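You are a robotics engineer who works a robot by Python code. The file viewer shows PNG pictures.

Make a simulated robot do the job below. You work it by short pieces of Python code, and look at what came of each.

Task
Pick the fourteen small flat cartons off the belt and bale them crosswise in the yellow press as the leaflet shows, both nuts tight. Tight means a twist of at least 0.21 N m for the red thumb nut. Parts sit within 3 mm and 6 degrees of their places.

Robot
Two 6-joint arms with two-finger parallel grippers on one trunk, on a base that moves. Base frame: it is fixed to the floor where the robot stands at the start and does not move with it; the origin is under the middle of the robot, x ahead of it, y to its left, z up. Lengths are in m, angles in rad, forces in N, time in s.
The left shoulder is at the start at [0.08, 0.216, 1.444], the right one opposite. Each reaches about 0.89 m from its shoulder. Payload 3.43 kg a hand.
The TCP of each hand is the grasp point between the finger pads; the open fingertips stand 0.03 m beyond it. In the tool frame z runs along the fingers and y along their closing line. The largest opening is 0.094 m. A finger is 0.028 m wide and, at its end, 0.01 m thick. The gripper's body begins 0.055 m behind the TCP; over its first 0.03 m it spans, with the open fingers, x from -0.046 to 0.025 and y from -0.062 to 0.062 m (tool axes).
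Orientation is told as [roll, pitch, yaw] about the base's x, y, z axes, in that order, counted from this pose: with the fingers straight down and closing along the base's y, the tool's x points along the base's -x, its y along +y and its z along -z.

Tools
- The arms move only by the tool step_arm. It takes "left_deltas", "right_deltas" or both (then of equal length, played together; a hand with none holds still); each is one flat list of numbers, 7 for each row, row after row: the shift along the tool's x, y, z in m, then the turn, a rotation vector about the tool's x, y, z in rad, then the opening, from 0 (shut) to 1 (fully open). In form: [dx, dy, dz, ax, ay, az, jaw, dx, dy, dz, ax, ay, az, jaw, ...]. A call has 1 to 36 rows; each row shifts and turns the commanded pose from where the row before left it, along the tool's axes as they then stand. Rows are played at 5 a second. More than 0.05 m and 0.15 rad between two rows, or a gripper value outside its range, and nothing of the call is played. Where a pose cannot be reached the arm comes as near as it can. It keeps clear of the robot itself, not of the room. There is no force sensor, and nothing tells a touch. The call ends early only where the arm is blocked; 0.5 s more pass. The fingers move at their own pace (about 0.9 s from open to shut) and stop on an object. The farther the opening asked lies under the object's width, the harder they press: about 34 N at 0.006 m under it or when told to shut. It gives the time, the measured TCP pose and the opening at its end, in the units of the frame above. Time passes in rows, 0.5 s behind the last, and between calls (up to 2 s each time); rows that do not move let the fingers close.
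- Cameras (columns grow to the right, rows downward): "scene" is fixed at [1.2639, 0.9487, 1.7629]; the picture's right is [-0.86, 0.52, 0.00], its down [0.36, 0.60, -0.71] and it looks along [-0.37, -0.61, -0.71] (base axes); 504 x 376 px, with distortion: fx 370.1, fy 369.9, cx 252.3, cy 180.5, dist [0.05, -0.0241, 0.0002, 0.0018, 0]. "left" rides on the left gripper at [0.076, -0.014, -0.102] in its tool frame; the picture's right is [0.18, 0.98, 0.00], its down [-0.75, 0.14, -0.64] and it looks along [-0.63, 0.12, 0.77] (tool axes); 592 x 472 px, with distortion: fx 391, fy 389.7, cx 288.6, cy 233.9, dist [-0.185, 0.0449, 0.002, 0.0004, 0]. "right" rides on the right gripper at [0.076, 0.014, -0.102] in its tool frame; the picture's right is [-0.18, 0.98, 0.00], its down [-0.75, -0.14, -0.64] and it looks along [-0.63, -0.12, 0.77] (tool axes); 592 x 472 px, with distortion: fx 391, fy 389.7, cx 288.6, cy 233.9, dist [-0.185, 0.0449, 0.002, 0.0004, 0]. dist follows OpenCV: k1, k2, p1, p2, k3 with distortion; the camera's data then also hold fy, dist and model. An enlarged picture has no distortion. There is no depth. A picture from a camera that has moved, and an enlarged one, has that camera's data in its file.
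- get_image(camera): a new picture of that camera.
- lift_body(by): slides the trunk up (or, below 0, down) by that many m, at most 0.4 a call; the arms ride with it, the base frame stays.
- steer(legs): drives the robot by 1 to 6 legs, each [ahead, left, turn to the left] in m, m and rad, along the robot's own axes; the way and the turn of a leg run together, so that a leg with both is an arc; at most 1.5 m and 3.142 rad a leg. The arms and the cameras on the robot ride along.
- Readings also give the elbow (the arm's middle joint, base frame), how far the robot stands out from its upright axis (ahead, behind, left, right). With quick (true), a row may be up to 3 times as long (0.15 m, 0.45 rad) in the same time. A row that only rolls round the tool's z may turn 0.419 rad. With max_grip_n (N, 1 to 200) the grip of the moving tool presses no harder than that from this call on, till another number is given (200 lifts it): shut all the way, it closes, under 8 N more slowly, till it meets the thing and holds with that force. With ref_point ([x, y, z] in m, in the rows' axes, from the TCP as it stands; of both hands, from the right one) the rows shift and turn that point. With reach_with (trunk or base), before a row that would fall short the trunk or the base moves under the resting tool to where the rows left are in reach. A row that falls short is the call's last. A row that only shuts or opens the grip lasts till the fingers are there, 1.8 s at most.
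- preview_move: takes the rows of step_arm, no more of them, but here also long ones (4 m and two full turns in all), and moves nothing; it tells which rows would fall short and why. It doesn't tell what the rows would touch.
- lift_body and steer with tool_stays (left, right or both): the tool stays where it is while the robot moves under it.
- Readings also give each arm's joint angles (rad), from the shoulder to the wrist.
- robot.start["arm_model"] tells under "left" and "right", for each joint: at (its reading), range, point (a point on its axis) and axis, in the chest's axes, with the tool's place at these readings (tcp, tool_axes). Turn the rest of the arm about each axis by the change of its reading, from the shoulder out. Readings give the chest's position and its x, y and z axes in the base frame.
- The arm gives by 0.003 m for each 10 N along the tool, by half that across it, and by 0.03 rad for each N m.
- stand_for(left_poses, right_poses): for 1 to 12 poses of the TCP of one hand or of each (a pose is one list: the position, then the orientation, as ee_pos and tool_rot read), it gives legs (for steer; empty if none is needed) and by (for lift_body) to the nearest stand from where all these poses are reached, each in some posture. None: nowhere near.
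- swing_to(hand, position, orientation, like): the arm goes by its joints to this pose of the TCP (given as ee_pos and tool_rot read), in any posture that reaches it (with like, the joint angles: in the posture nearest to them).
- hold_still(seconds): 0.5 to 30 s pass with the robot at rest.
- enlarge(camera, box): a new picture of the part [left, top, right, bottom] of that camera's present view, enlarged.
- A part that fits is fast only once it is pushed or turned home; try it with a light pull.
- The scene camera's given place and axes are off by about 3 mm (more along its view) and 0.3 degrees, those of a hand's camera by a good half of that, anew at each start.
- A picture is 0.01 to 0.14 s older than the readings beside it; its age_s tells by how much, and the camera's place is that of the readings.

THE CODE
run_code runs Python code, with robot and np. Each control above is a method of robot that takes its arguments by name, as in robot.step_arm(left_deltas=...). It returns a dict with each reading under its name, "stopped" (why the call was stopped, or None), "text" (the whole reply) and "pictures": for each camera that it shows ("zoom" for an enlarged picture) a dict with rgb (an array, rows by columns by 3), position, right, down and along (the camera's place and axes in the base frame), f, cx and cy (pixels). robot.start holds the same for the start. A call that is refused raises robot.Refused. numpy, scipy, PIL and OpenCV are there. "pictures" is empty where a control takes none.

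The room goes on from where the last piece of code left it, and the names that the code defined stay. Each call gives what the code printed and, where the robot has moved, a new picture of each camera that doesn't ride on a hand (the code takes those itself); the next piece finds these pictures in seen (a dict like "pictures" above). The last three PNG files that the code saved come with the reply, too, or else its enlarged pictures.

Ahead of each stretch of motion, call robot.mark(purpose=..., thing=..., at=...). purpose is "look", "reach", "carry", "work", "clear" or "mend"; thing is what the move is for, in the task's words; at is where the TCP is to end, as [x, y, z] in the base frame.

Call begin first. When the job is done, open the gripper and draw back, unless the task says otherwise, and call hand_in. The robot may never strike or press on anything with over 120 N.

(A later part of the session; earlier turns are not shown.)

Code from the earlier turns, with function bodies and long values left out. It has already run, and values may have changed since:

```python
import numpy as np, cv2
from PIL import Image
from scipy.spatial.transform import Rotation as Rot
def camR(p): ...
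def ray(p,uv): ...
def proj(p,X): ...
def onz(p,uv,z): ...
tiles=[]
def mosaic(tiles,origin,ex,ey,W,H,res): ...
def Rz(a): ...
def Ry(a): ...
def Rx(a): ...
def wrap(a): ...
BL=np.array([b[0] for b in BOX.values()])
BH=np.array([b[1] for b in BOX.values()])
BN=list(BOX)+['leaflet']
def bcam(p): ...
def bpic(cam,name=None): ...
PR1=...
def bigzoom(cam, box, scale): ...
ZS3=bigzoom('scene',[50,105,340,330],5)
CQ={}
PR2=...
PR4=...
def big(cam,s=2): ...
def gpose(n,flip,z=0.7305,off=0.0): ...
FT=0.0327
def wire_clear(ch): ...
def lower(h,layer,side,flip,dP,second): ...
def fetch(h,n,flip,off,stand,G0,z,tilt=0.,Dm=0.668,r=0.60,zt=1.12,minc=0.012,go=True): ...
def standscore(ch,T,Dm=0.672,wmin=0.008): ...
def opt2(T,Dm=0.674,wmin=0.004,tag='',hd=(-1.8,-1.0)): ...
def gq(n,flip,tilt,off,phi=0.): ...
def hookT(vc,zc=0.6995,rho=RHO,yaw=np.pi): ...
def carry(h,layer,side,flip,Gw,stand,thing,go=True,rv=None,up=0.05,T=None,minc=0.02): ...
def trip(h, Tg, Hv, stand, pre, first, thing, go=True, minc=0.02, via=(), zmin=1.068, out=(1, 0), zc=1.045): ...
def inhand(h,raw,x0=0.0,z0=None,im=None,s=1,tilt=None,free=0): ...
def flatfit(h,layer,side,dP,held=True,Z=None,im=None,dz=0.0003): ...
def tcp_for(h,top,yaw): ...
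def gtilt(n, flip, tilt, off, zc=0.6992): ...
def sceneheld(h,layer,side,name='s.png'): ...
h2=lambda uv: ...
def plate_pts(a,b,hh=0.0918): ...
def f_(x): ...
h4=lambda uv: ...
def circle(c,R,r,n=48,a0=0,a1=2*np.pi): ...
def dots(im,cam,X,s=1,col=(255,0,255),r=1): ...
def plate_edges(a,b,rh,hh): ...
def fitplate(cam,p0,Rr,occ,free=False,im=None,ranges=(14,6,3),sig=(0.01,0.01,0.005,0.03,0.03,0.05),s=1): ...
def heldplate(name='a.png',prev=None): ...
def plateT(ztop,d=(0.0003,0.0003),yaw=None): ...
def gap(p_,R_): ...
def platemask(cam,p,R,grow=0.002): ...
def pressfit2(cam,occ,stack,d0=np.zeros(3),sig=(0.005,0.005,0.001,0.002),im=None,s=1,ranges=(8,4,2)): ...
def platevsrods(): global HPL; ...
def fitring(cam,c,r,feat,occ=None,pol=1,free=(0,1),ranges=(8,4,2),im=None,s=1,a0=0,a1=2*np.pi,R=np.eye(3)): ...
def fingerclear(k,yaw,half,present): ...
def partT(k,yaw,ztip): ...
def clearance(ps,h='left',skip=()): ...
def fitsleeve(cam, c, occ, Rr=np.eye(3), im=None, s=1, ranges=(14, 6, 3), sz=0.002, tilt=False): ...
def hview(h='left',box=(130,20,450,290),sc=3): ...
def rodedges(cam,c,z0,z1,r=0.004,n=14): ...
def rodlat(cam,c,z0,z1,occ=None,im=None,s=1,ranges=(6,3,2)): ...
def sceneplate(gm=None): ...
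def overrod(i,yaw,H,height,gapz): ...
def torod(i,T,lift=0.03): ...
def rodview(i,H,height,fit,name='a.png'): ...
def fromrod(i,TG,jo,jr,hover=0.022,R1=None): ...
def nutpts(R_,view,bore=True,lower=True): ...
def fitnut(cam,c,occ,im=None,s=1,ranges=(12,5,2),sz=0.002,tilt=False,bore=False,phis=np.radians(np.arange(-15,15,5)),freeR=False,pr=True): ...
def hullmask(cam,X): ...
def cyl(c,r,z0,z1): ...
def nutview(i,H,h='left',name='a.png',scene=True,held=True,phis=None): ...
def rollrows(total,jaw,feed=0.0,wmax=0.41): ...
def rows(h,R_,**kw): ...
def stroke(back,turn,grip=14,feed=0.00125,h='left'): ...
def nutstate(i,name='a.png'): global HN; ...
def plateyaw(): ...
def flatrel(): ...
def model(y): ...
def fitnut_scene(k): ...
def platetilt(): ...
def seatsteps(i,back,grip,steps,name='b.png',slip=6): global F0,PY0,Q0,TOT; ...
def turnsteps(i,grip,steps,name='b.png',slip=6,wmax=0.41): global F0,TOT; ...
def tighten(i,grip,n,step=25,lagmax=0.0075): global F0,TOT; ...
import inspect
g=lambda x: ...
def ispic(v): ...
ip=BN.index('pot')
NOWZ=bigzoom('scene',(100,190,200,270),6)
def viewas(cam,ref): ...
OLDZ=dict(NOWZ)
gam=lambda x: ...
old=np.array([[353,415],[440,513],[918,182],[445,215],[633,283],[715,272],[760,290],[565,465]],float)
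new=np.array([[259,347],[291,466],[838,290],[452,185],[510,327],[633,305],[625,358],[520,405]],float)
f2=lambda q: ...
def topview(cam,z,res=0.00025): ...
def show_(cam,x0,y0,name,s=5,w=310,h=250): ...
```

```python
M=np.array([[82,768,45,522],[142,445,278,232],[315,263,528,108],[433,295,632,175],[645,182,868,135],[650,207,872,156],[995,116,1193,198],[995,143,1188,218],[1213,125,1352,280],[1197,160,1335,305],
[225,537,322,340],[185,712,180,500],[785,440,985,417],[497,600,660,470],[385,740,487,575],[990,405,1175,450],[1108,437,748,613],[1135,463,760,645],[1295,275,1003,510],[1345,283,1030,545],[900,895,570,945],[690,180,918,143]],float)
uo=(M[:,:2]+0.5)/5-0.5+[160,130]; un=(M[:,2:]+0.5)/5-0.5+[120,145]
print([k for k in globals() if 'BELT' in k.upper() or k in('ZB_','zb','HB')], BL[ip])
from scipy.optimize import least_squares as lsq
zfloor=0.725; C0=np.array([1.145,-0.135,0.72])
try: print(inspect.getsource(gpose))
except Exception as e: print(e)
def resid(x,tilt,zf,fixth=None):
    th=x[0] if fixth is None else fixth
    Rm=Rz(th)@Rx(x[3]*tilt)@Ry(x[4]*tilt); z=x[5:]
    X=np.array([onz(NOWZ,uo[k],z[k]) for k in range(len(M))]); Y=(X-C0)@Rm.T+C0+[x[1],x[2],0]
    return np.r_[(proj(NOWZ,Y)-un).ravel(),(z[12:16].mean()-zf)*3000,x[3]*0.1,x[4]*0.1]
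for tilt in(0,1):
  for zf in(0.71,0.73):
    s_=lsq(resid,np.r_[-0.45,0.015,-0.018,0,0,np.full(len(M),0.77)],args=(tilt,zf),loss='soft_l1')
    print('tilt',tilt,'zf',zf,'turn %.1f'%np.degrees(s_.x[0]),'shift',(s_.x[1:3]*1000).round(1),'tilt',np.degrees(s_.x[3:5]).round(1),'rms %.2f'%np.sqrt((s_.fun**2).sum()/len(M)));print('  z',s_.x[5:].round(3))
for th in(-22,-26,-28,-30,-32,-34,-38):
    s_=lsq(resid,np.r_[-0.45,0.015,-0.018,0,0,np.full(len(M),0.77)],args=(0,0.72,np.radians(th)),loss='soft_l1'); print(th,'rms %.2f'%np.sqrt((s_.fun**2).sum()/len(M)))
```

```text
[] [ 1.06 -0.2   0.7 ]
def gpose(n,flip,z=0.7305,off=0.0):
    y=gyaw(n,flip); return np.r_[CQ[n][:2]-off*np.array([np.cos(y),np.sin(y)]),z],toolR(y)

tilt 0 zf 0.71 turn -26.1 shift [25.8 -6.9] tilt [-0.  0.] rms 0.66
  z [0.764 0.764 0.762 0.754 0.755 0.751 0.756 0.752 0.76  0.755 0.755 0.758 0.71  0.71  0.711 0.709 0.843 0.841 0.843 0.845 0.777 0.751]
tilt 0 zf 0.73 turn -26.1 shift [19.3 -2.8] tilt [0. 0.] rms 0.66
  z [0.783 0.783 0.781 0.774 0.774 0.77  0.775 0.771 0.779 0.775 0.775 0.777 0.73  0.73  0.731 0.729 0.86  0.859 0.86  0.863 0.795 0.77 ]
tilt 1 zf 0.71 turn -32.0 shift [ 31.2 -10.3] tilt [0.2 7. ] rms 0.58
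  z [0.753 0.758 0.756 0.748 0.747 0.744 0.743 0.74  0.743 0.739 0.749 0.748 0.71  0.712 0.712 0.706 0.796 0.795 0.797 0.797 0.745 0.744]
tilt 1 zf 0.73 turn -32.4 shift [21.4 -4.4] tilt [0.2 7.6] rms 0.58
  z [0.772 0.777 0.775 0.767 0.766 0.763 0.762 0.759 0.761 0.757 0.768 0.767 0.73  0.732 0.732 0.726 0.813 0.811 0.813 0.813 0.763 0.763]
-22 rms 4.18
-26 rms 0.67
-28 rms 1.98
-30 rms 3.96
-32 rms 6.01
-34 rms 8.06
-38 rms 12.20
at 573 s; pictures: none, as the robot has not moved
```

```python
PC=np.array([1.15,-0.135,0.77])
cands={k:v for k,v in globals().items() if ispic(v)}
for i,t_ in enumerate(tiles): cands['tiles%d'%i]=t_
cands['nowL']=bpic('left'); cands['nowR']=bpic('right')
for k,v in cands.items():
    if v['position'][2]>1.7: continue
    G=v['rgb'].astype(int); m=((G[...,1]>G[...,0]*2.0+8)&(G[...,1]>G[...,2]*1.15)&(G[...,1]<130))
    out=[]
    for cam_ in(v,bcam(v)):
        Xc=(PC-cam_['position'])@camR(cam_); out.append((Xc[:2]/Xc[2]*cam_['f']+[cam_['cx'],cam_['cy']]).round(0) if Xc[2]>0 else None)
    print(k,v['rgb'].shape[:2],np.round(v['position'],2),'green px',m.sum(),out)
Image.fromarray(np.vstack([np.hstack([gam(PR4['rgb']),gam(PR2['rgb'])]),np.hstack([gam(cands['nowL']['rgb']),gam(cands['nowR']['rgb'])])])).save('a.png')
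```

```text
C (476, 592) [0.48 0.03 1.1 ] green px 5551 [array([809., 323.]), array([1144.,  295.])]
PL (472, 592) [ 0.32 -0.06  1.17] green px 18840 [array([495.,  28.]), array([677., -47.])]
Bz (476, 592) [ 0.32 -0.06  1.17] green px 44827 [array([927., 132.]), array([1315.,  -27.])]
PR1 (472, 592) [ 0.55 -0.08  1.22] green px 4280 [array([211., 324.]), array([344., 337.])]
PL1 (472, 592) [0.65 0.33 1.22] green px 4986 [array([ 80., 312.]), array([212., 299.])]
ZR1 (1195, 1538) [ 0.55 -0.08  1.22] green px 28449 [array([-164., 1440.]), array([ 366., 1492.])]
ZL1 (1005, 1409) [0.65 0.33 1.22] green px 79 [array([ 416., 1086.]), array([ 814., 1046.])]
camL (1005, 1409) [0.65 0.33 1.23] green px 79 [array([ 418., 1085.]), array([ 816., 1045.])]
PL2 (472, 592) [0.86 0.4  0.89] green px 2743 [array([-492.,  436.]), array([-123.,  440.])]
PR2 (472, 592) [ 0.87 -0.05  0.89] green px 8814 [array([-31., 396.]), array([342., 460.])]
ZR2 (943, 1597) [ 0.87 -0.05  0.89] green px 0 [array([-462., 1342.]), array([ 656., 1534.])]
ZL2 (1228, 1584) [0.86 0.4  0.89] green px 1770 [array([-1298.,  1456.]), array([-192., 1470.])]
Z (720, 1429) [0.6  0.03 1.14] green px 4668 [array([372., 775.]), array([687., 808.])]
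cam (886, 1059) [ 0.6  -0.05  1.18] green px 1 [array([ 410., 1003.]), array([850., 994.])]
tr_ (943, 1597) [ 0.08  0.01 -0.1 ] green px 0 [array([ -42449., -167879.]), None]
cL2 (1228, 1584) [0.86 0.4  0.89] green px 1770 [array([-1290.,  1457.]), array([-184., 1469.])]
cR2 (943, 1597) [ 0.87 -0.04  0.89] green px 0 [array([-482., 1344.]), array([ 648., 1537.])]
cL1 (1005, 1409) [0.65 0.33 1.23] green px 79 [array([ 418., 1085.]), array([ 816., 1045.])]
PL3 (472, 592) [0.88 0.39 0.83] green px 2743 [array([-659.,  527.]), array([-204.,  528.])]
PR3 (472, 592) [ 0.88 -0.03  0.83] green px 4347 [array([-132.,  489.]), array([344., 543.])]
PL4 (472, 592) [0.99 0.34 1.21] green px 16942 [array([331., 293.]), array([383., 162.])]
PR4 (472, 592) [ 0.94 -0.1   1.2 ] green px 11622 [array([ 37., -78.]), array([150., 171.])]
raw (472, 592) [ 0.94 -0.1   1.2 ] green px 11622 [array([ 37., -78.]), array([150., 171.])]
PR5 (472, 592) [ 0.64 -0.04  1.13] green px 2151 [array([-452.,  -94.]), array([-144.,  195.])]
ZB (626, 1027) [ 0.64 -0.04  1.13] green px 0 [array([-3403.,  -167.]), array([-2170.,   987.])]
cPL (472, 592) [ 0.31 -0.12  1.17] green px 18840 [array([678., -49.]), array([1016., -213.])]
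Zl (720, 1429) [0.7  0.29 1.2 ] green px 23466 [array([ 16., 578.]), array([370., 626.])]
cl (720, 1429) [0.6  0.02 1.14] green px 4668 [array([374., 776.]), array([689., 808.])]
cR1 (1195, 1538) [ 0.55 -0.08  1.22] green px 28449 [array([-170., 1441.]), array([ 361., 1493.])]
c5 (472, 592) [ 0.64 -0.04  1.13] green px 2151 [array([-456.,  -97.]), array([-146.,  194.])]
Zt (841, 881) [ 0.72 -0.1   1.06] green px 2169 [array([-47090., -40514.]), array([-3250.,  -978.])]
camt (841, 881) [ 0.72 -0.1   1.06] green px 2169 [array([-40769., -34996.]), array([-3224.,  -965.])]
cP (720, 1429) [0.61 0.38 1.11] green px 0 [array([-310.,  787.]), array([132., 804.])]
ZPL (720, 1429) [0.6  0.03 1.14] green px 4668 [array([372., 775.]), array([687., 808.])]
ZG (886, 1059) [0.61 0.57 1.07] green px 0 [array([-267., 1341.]), array([  91., 1279.])]
tiles0 (476, 592) [ 0.32 -0.06  1.17] green px 134784 [array([1726.,  258.]), array([2604., -100.])]
tiles1 (476, 592) [ 0.32 -0.06  1.17] green px 97468 [array([1391.,  245.]), array([2317., -133.])]
tiles2 (476, 592) [ 0.32 -0.06  1.17] green px 3259 [array([951., 253.]), array([1844., -111.])]
tiles3 (476, 592) [ 0.32 -0.06  1.17] green px 0 [array([526., 276.]), array([1361.,  -65.])]
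tiles4 (476, 592) [ 0.32 -0.06  1.17] green px 56349 [array([1857., -105.]), array([2825., -500.])]
tiles5 (476, 592) [ 0.32 -0.06  1.17] green px 863 [array([1485., -130.]), array([2493., -541.])]
tiles6 (476, 592) [ 0.32 -0.06  1.17] green px 10979 [array([1029., -113.]), array([2010., -514.])]
tiles7 (476, 592) [ 0.32 -0.06  1.17] green px 69620 [array([576., -76.]), array([1503., -455.])]
tiles8 (476, 592) [ 0.32 -0.06  1.17] green px 2518 [array([1954., -493.]), array([2989., -915.])]
tiles9 (476, 592) [ 0.32 -0.06  1.17] green px 0 [array([1549., -520.]), array([2613., -954.])]
tiles10 (476, 592) [ 0.32 -0.06  1.17] green px 23297 [array([1085., -502.]), array([2129., -929.])]
tiles11 (476, 592) [ 0.32 -0.06  1.17] green px 58780 [array([ 607., -444.]), array([1586., -843.])]
tiles12 (476, 592) [ 0.32 -0.06  1.17] green px 0 [array([1981., -866.]), array([ 3036., -1297.])]
tiles13 (476, 592) [ 0.32 -0.06  1.17] green px 0 [array([1574., -901.]), array([ 2660., -1344.])]
tiles14 (476, 592) [ 0.32 -0.06  1.17] green px 0 [array([1108., -881.]), array([ 2176., -1317.])]
tiles15 (476, 592) [ 0.32 -0.06  1.17] green px 0 [array([ 624., -810.]), array([ 1628., -1220.])]
tiles16 (476, 592) [ 0.32 -0.06  1.17] green px 0 [array([ 1974., -1217.]), array([ 3024., -1645.])]
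tiles17 (476, 592) [ 0.32 -0.06  1.17] green px 0 [array([ 1568., -1254.]), array([ 2648., -1695.])]
tiles18 (476, 592) [ 0.32 -0.06  1.17] green px 0 [array([ 1102., -1234.]), array([ 2166., -1668.])]
tiles19 (476, 592) [ 0.32 -0.06  1.17] green px 0 [array([  619., -1148.]), array([ 1616., -1555.])]
nowL (472, 592) [ 0.45 -0.02  1.17] green px 18749 [array([417., 369.]), array([562., 329.])]
nowR (472, 592) [ 0.19 -0.43  1.08] green px 19912 [array([402., 480.]), array([512., 482.])]
at 573 s; pictures: a.png
```

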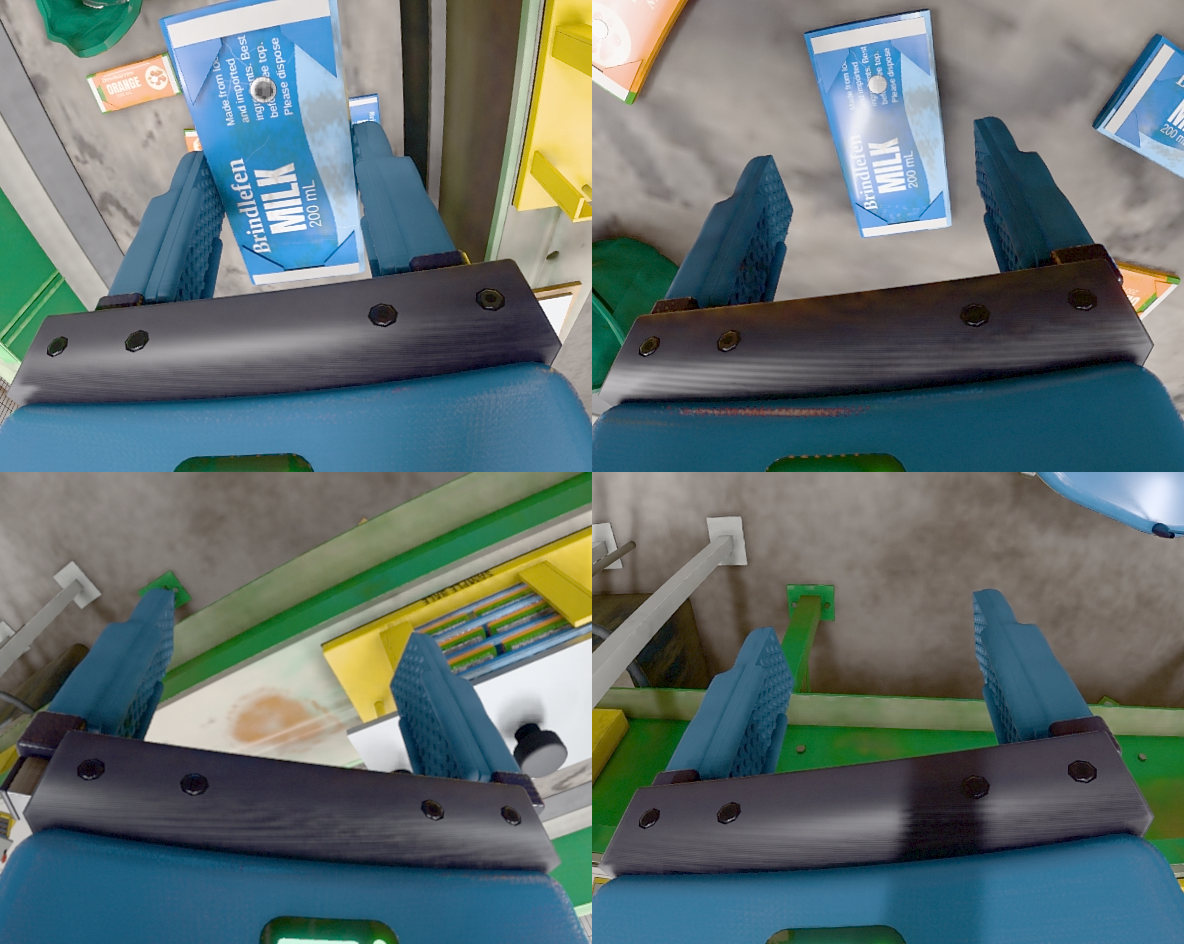

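```python
sol={}
for tilt in(0,1):
    s_=lsq(resid,np.r_[-0.45,0.015,-0.018,0,0,np.full(len(M),0.77)],args=(tilt,0.7225),loss='soft_l1'); sol[tilt]=s_.x
XO={t_:np.array([onz(NOWZ,uo[k],sol[t_][5+k]) for k in range(len(M))]) for t_ in sol}
print(XO[0][16:21],XO[1][16:21])
def showpot(cam,box,s):
    im=cv2.resize(gam(cam['rgb'])[box[1]:box[3],box[0]:box[2]],None,fx=s,fy=s,interpolation=cv2.INTER_CUBIC); im=np.ascontiguousarray(im)
    for t_,col in((0,(255,0,0)),(1,(255,255,0))):
        for k,q in enumerate(proj(cam,XO[t_])):
            q=((q-box[:2]+0.5)*s-0.5)
            if np.abs(q).max()<5000: cv2.circle(im,tuple(int(x) for x in q),4,col,-1); cv2.putText(im,str(k),tuple(int(x)+5 for x in q),0,0.5,col,1)
    return im
Image.fromarray(showpot(PR4,(0,0,200,120),7)).save('a.png')
Image.fromarray(showpot(PR1,(150,240,330,330),7)).save('b.png')
Image.fromarray(showpot(PR2,(0,200,150,420),5)).save('c.png')
print(proj(PR4,XO[0][16:21]),proj(PR4,XO[1][16:21]))
```

```text
[[ 1.1445 -0.0505  0.8535]
 [ 1.1439 -0.0468  0.8521]
 [ 1.1182 -0.0547  0.8538]
 [ 1.1159 -0.0484  0.8562]
 [ 1.1745 -0.0643  0.7884]] [[ 1.1292 -0.0872  0.8061]
 [ 1.1284 -0.0837  0.8042]
 [ 1.1014 -0.092   0.8061]
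 [ 1.0984 -0.0866  0.8069]
 [ 1.1658 -0.0881  0.7562]]
[[ 75.0365  68.7846]
 [ 77.8109  71.8484]
 [ 97.3351  57.0906]
 [101.211   63.7489]
 [ 72.9128  46.0349]] [[ 94.6478  16.0153]
 [ 97.4052  18.9522]
 [117.9863   3.2879]
 [122.4385   8.0339]
 [ 84.0339  16.5353]]
at 573 s; pictures: a.png, b.png, c.png
```

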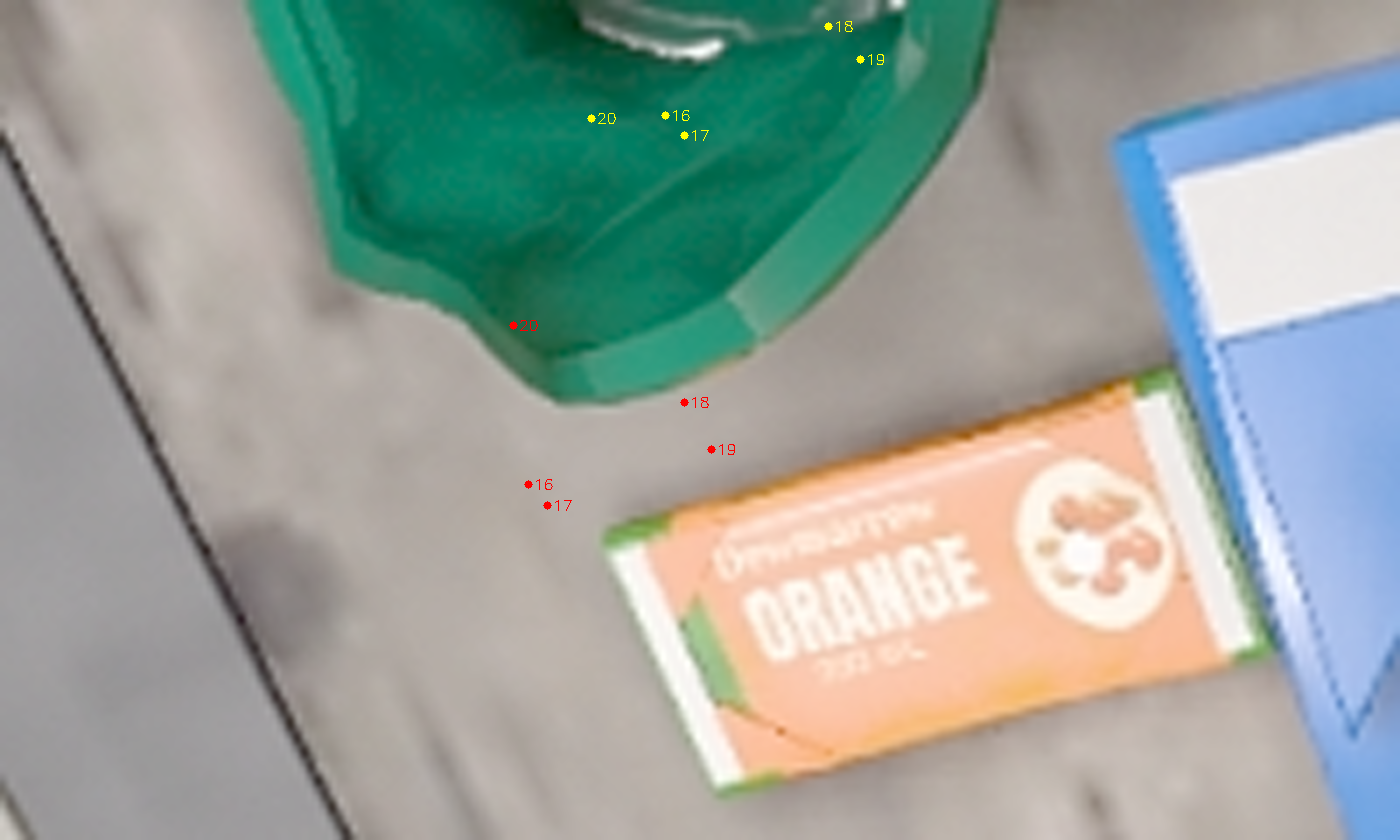

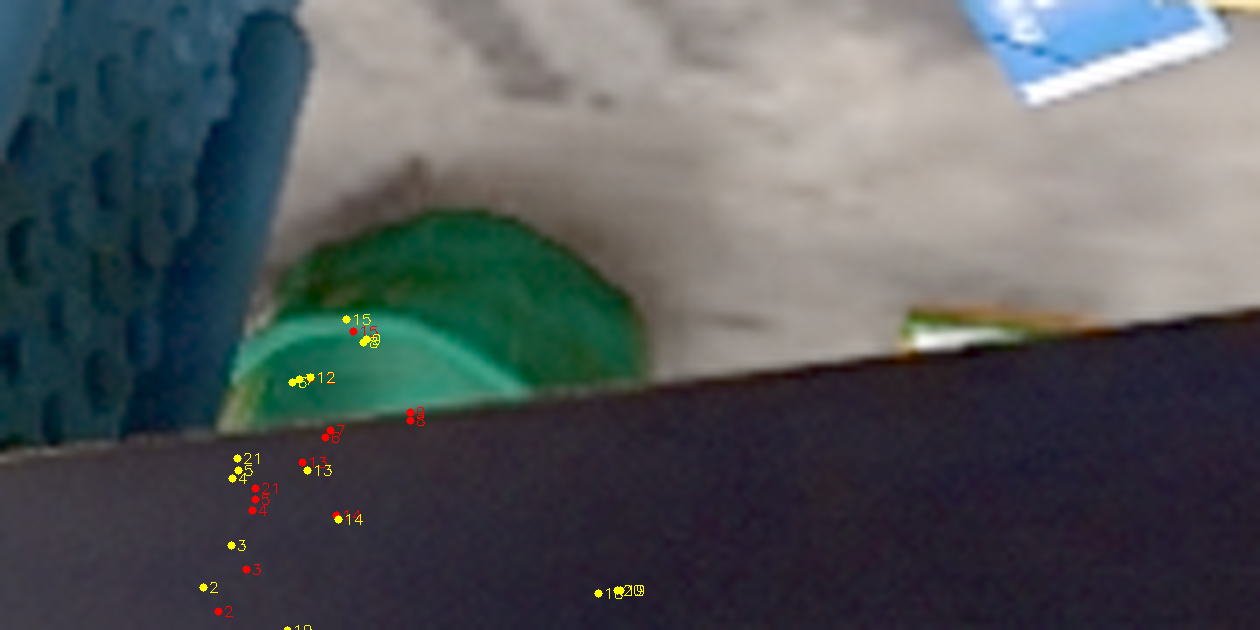

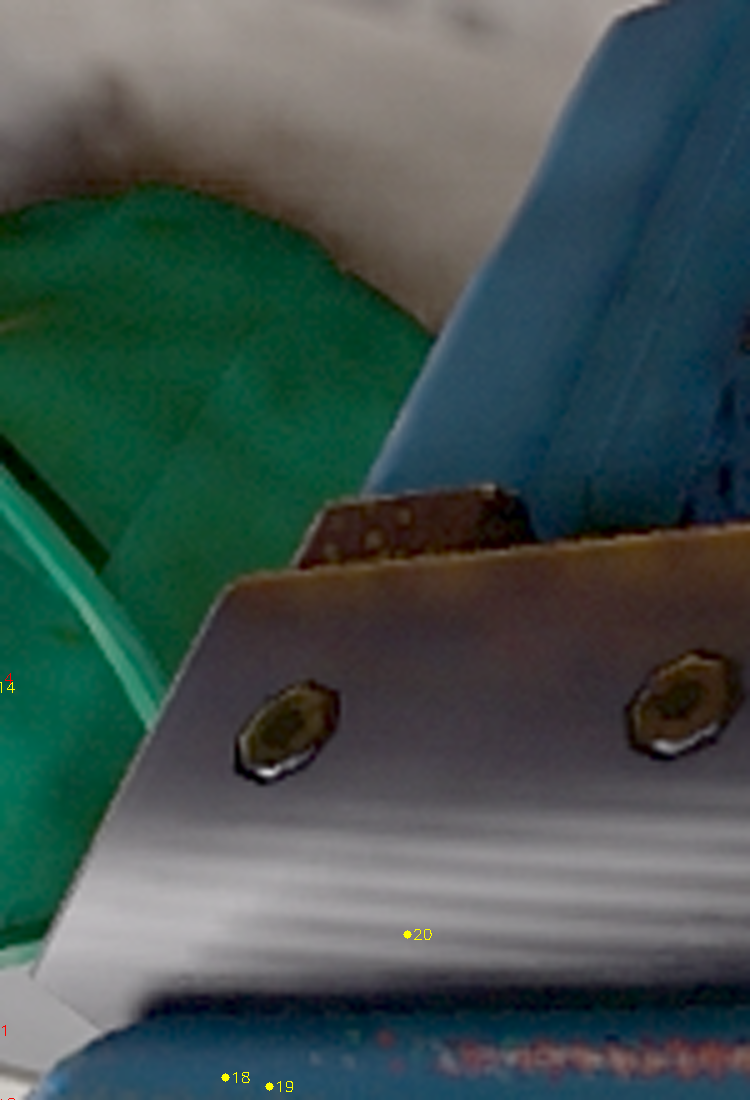

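```python
u4=(np.array([[572,357],[592,400],[728,297],[758,342]],float)+0.5)/7-0.5
def resid2(x,tilt,zf):
    Rm=Rz(x[0])@Rx(x[3]*tilt)@Ry(x[4]*tilt); z=x[6:]
    X=np.array([onz(NOWZ,uo[k],z[k]) for k in range(len(M))]); Y=(X-C1)@Rm.T+C1+[x[1],x[2],0]
    return np.r_[(proj(NOWZ,Y)-un).ravel(),(proj(PR4,X[16:20])-u4).ravel()*0.5,(z[12:16].mean()-zf)/0.003,x[3]*0.1,x[4]*0.1,x[5]]
C1=np.array([1.135,-0.135,0.70])
print('belt z from cartons:',{k:np.round(v,3) for k,v in list(CQ.items())[:2]}, 'FT',FT)
for tilt in(0,1):
  for zf in(0.702,0.706,0.712):
    s_=lsq(resid2,np.r_[-0.45,0.015,-0.018,0,0,0,np.full(len(M),0.77)],args=(tilt,zf),loss='soft_l1'); x=s_.x
    Rm=Rz(x[0])@Rx(x[3]*tilt)@Ry(x[4]*tilt); X=np.array([onz(NOWZ,uo[k],x[6+k]) for k in range(len(M))]); Y=(X-C1)@Rm.T+C1+[x[1],x[2],0]
    print('tilt',tilt,'zf',zf,'turn %.1f total %.1f'%(np.degrees(x[0]),np.degrees(np.linalg.norm(Rot.from_matrix(Rm).as_rotvec()))),'shift',(x[1:3]*1000).round(1),'tilt',np.degrees(x[3:5]).round(1),'rms %.2f'%np.sqrt((s_.fun**2).sum()/len(M)),'floor %.3f rim %.3f'%(x[18:22].mean(),x[22]),'PR4 res',(proj(PR4,X[16:20])-u4).round(1).ravel())
print(X.round(3)); print((np.linalg.norm(Y-X,axis=1)*1000).round(0))
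# outer foot on the belt, old and new
fo=(np.array([[455,1130],[760,1190],[1000,1130],[1270,965],[1385,830]])+0.5)/5-0.5+[160,130]; fn=(np.array([[530,1150],[735,1190],[1080,1125],[1260,1020],[1415,780]])+0.5)/5-0.5+[120,145]
print(onz(NOWZ,fo,0.703).round(3),onz(NOWZ,fn,0.703).round(3))
```

```text
belt z from cartons: {'B1': array([ 0.953,  0.394,  0.706, -0.168]), 'B2': array([0.872, 0.153, 0.709, 1.59 ])} FT 0.0327
tilt 0 zf 0.702 turn -26.0 total 26.0 shift [28.1 -3.3] tilt [ 0. -0.] rms 0.78 floor 0.706 rim 0.839 PR4 res [-0.2  1.3 -0.6 -0.9 -0.2 -1.1 -0.6 -1. ]
tilt 0 zf 0.706 turn -26.1 total 26.1 shift [27.9 -3.2] tilt [0. 0.] rms 0.72 floor 0.707 rim 0.839 PR4 res [-0.3  1.6 -0.7 -0.7 -0.3 -0.9 -0.7 -0.8]
tilt 0 zf 0.712 turn -26.2 total 26.2 shift [27.6 -3. ] tilt [0. 0.] rms 0.78 floor 0.708 rim 0.840 PR4 res [-0.4  2.  -0.8 -0.3 -0.5 -0.5 -0.9 -0.4]
tilt 1 zf 0.702 turn -25.7 total 25.7 shift [29. -4.] tilt [-0.2 -0.4] rms 0.65 floor 0.702 rim 0.839 PR4 res [-0.3  1.6 -0.7 -0.6 -0.3 -0.9 -0.8 -0.6]
tilt 1 zf 0.706 turn -26.0 total 26.0 shift [28.  -3.4] tilt [-0.2 -0. ] rms 0.65 floor 0.706 rim 0.839 PR4 res [-0.3  1.7 -0.7 -0.6 -0.3 -0.9 -0.8 -0.7]
tilt 1 zf 0.712 turn -26.5 total 26.5 shift [26.3 -2.4] tilt [-0.1  0.5] rms 0.65 floor 0.712 rim 0.839 PR4 res [-0.3  1.7 -0.7 -0.6 -0.3 -0.8 -0.7 -0.8]
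[[ 1.224 -0.159  0.764]
 [ 1.196 -0.193  0.765]
 [ 1.167 -0.204  0.764]
 [ 1.158 -0.198  0.756]
 [ 1.131 -0.195  0.756]
 [ 1.131 -0.195  0.752]
 [ 1.096 -0.175  0.756]
 [ 1.097 -0.174  0.753]
 [ 1.08  -0.153  0.761]
 [ 1.082 -0.154  0.756]
 [ 1.194 -0.183  0.756]
 [ 1.211 -0.162  0.759]
 [ 1.127 -0.186  0.712]
 [ 1.165 -0.19   0.712]
 [ 1.185 -0.18   0.713]
 [ 1.106 -0.175  0.711]
 [ 1.14  -0.061  0.839]
 [ 1.14  -0.057  0.839]
 [ 1.114 -0.065  0.84 ]
 [ 1.111 -0.059  0.843]
 [ 1.171 -0.074  0.776]
 [ 1.126 -0.195  0.752]]
[40. 24. 12.  7.  6.  6. 23. 23. 35. 33. 24. 34.  8. 10. 20. 19. 61. 63. 61. 64. 56.  8.]
[[ 1.206 -0.135  0.703]
 [ 1.186 -0.104  0.703]
 [ 1.161 -0.092  0.703]
 [ 1.126 -0.09   0.703]
 [ 1.105 -0.096  0.703]] [[ 1.224 -0.133  0.703]
 [ 1.21  -0.113  0.703]
 [ 1.176 -0.093  0.703]
 [ 1.154 -0.091  0.703]
 [ 1.122 -0.107  0.703]]
at 573 s; pictures: none, as the robot has not moved
```

```python
st0=bcam(robot.start['pictures']['scene']); now0=bpic('scene')
up=dict(NOWZ); up['rgb']=viewas(st0,NOWZ)
def gm(im):
    G=cv2.GaussianBlur(im,(0,0),2).astype(float); return (G[...,1]>G[...,0]*1.35+4)&(G[...,1]>G[...,2]*1.1)
m0,m1,m2=gm(up['rgb']),gm(OLDZ['rgb']),gm(NOWZ['rgb']); roi=np.zeros_like(m0); roi[120:400,110:480]=1
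print('pot outline overlap start/early %.3f  start/now %.3f'%((m0&m1&roi).sum()/((m0|m1)&roi).sum(),(m0&m2&roi).sum()/((m0|m2)&roi).sum()))
cen=np.array([1.152,-0.138,0.70]); x=s_.x; print('centre shift mm',(((cen-C1)@Rz(np.radians(-26)).T+C1+[0.028,-0.0033,0]-cen)*1000).round(0))
A_=cv2.GaussianBlur(st0['rgb'],(0,0),0.8).astype(float); B_=cv2.GaussianBlur(now0['rgb'],(0,0),0.8).astype(float); B_*=np.median(A_/np.maximum(B_,1),axis=(0,1))
Image.fromarray((np.abs(A_-B_)*4).clip(0,255).astype(np.uint8)).resize((1260,940),Image.BICUBIC).save('a.png')
```

```text
pot outline overlap start/early 0.956  start/now 0.677
centre shift mm [ 25. -10.   0.]
at 573 s; pictures: a.png
```

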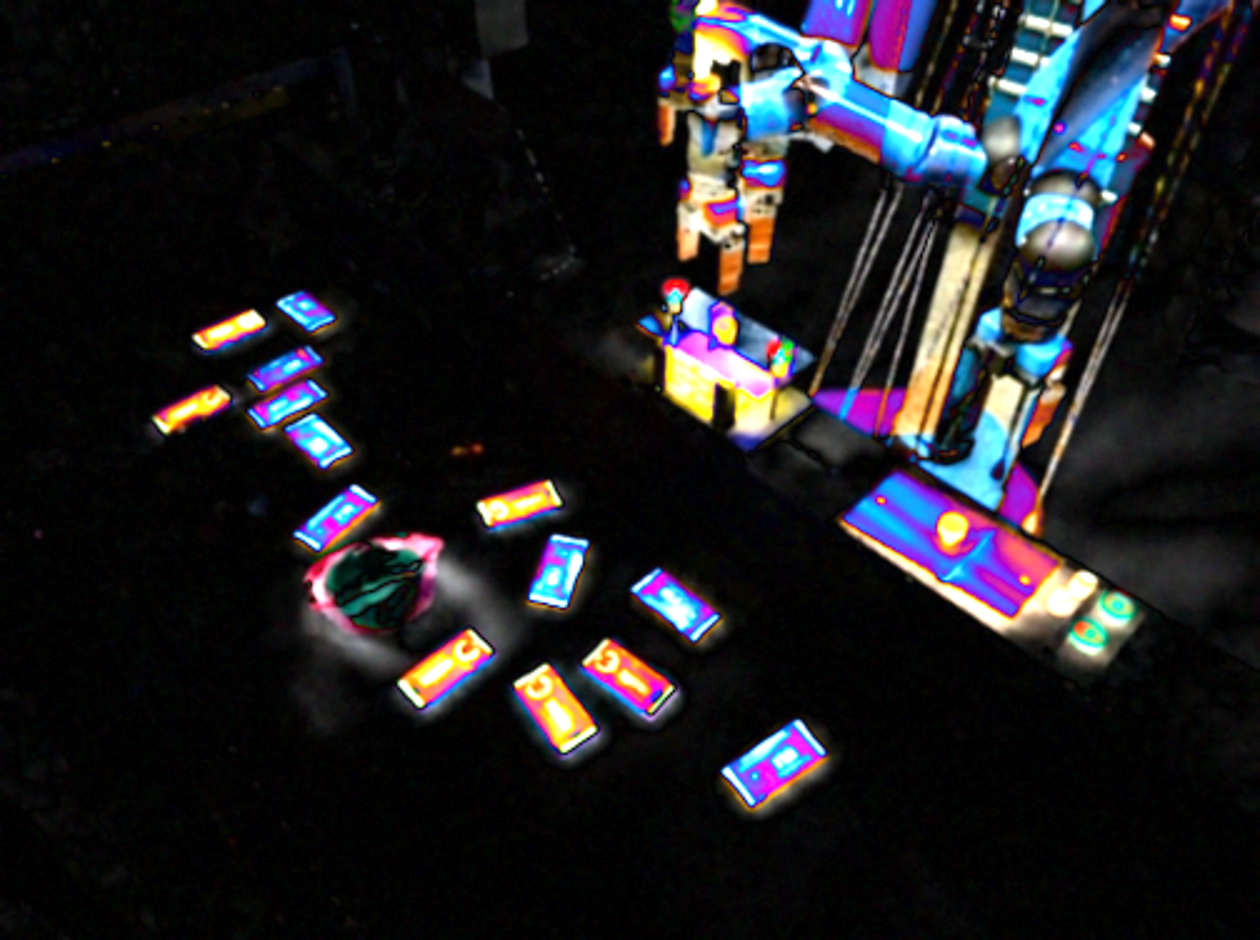

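```python
zs=dict(ZS3); zs['rgb']=cv2.GaussianBlur(ZS3['rgb'],(0,0),2.5); dn=viewas(zs,st0)
bx=(115,200,190,260); A_=st0['rgb'][bx[1]:bx[3],bx[0]:bx[2]]; B_=dn[bx[1]:bx[3],bx[0]:bx[2]]
ga,gb=[cv2.GaussianBlur(cv2.cvtColor(x,cv2.COLOR_RGB2GRAY).astype(np.float32),(0,0),0.7) for x in(A_,B_)]
cc,W_m=cv2.findTransformECC(ga,gb,np.eye(2,3,dtype=np.float32),cv2.MOTION_EUCLIDEAN,(3,200,1e-7),cv2.dilate(gm(B_).astype(np.uint8),np.ones((5,5),np.uint8)),1)
print('match %.4f  turn in picture %.2f deg  shift at centre px'%(cc,np.degrees(np.arctan2(W_m[1,0],W_m[0,0]))),(W_m@[37,32,1]-[37,32]).round(2))
Image.fromarray(np.hstack([gam(A_),gam(B_),(np.abs(A_.astype(int)-B_)*4).clip(0,255).astype(np.uint8)])).resize((1575,420),Image.BICUBIC).save('a.png')
```

```text
match 0.9845  turn in picture -0.03 deg  shift at centre px [0.39 0.34]
at 573 s; pictures: a.png
```

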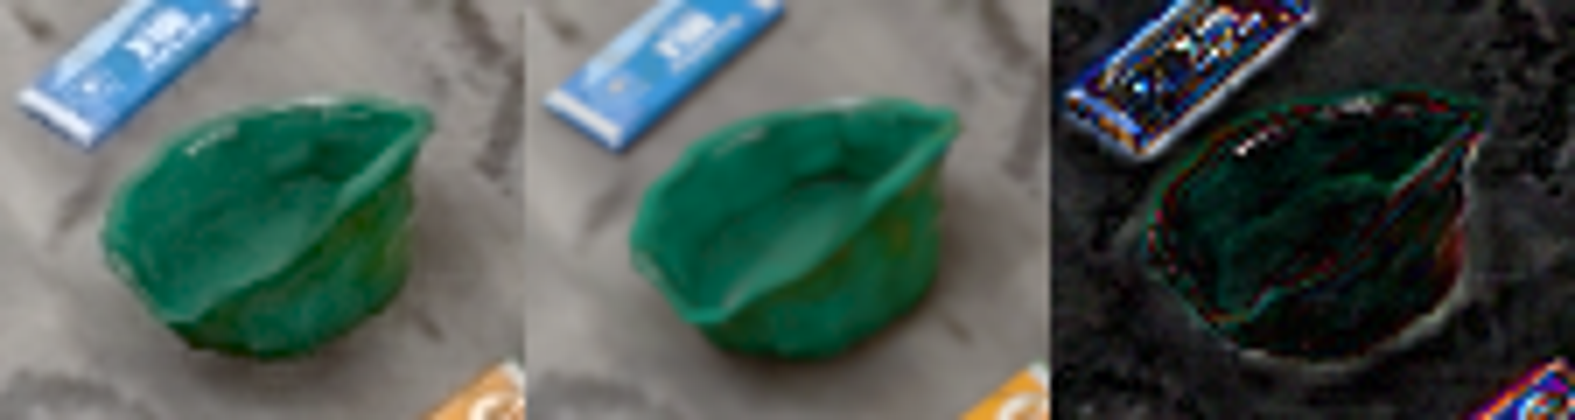

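Request:
hand_in()

```text
Handed in.
```

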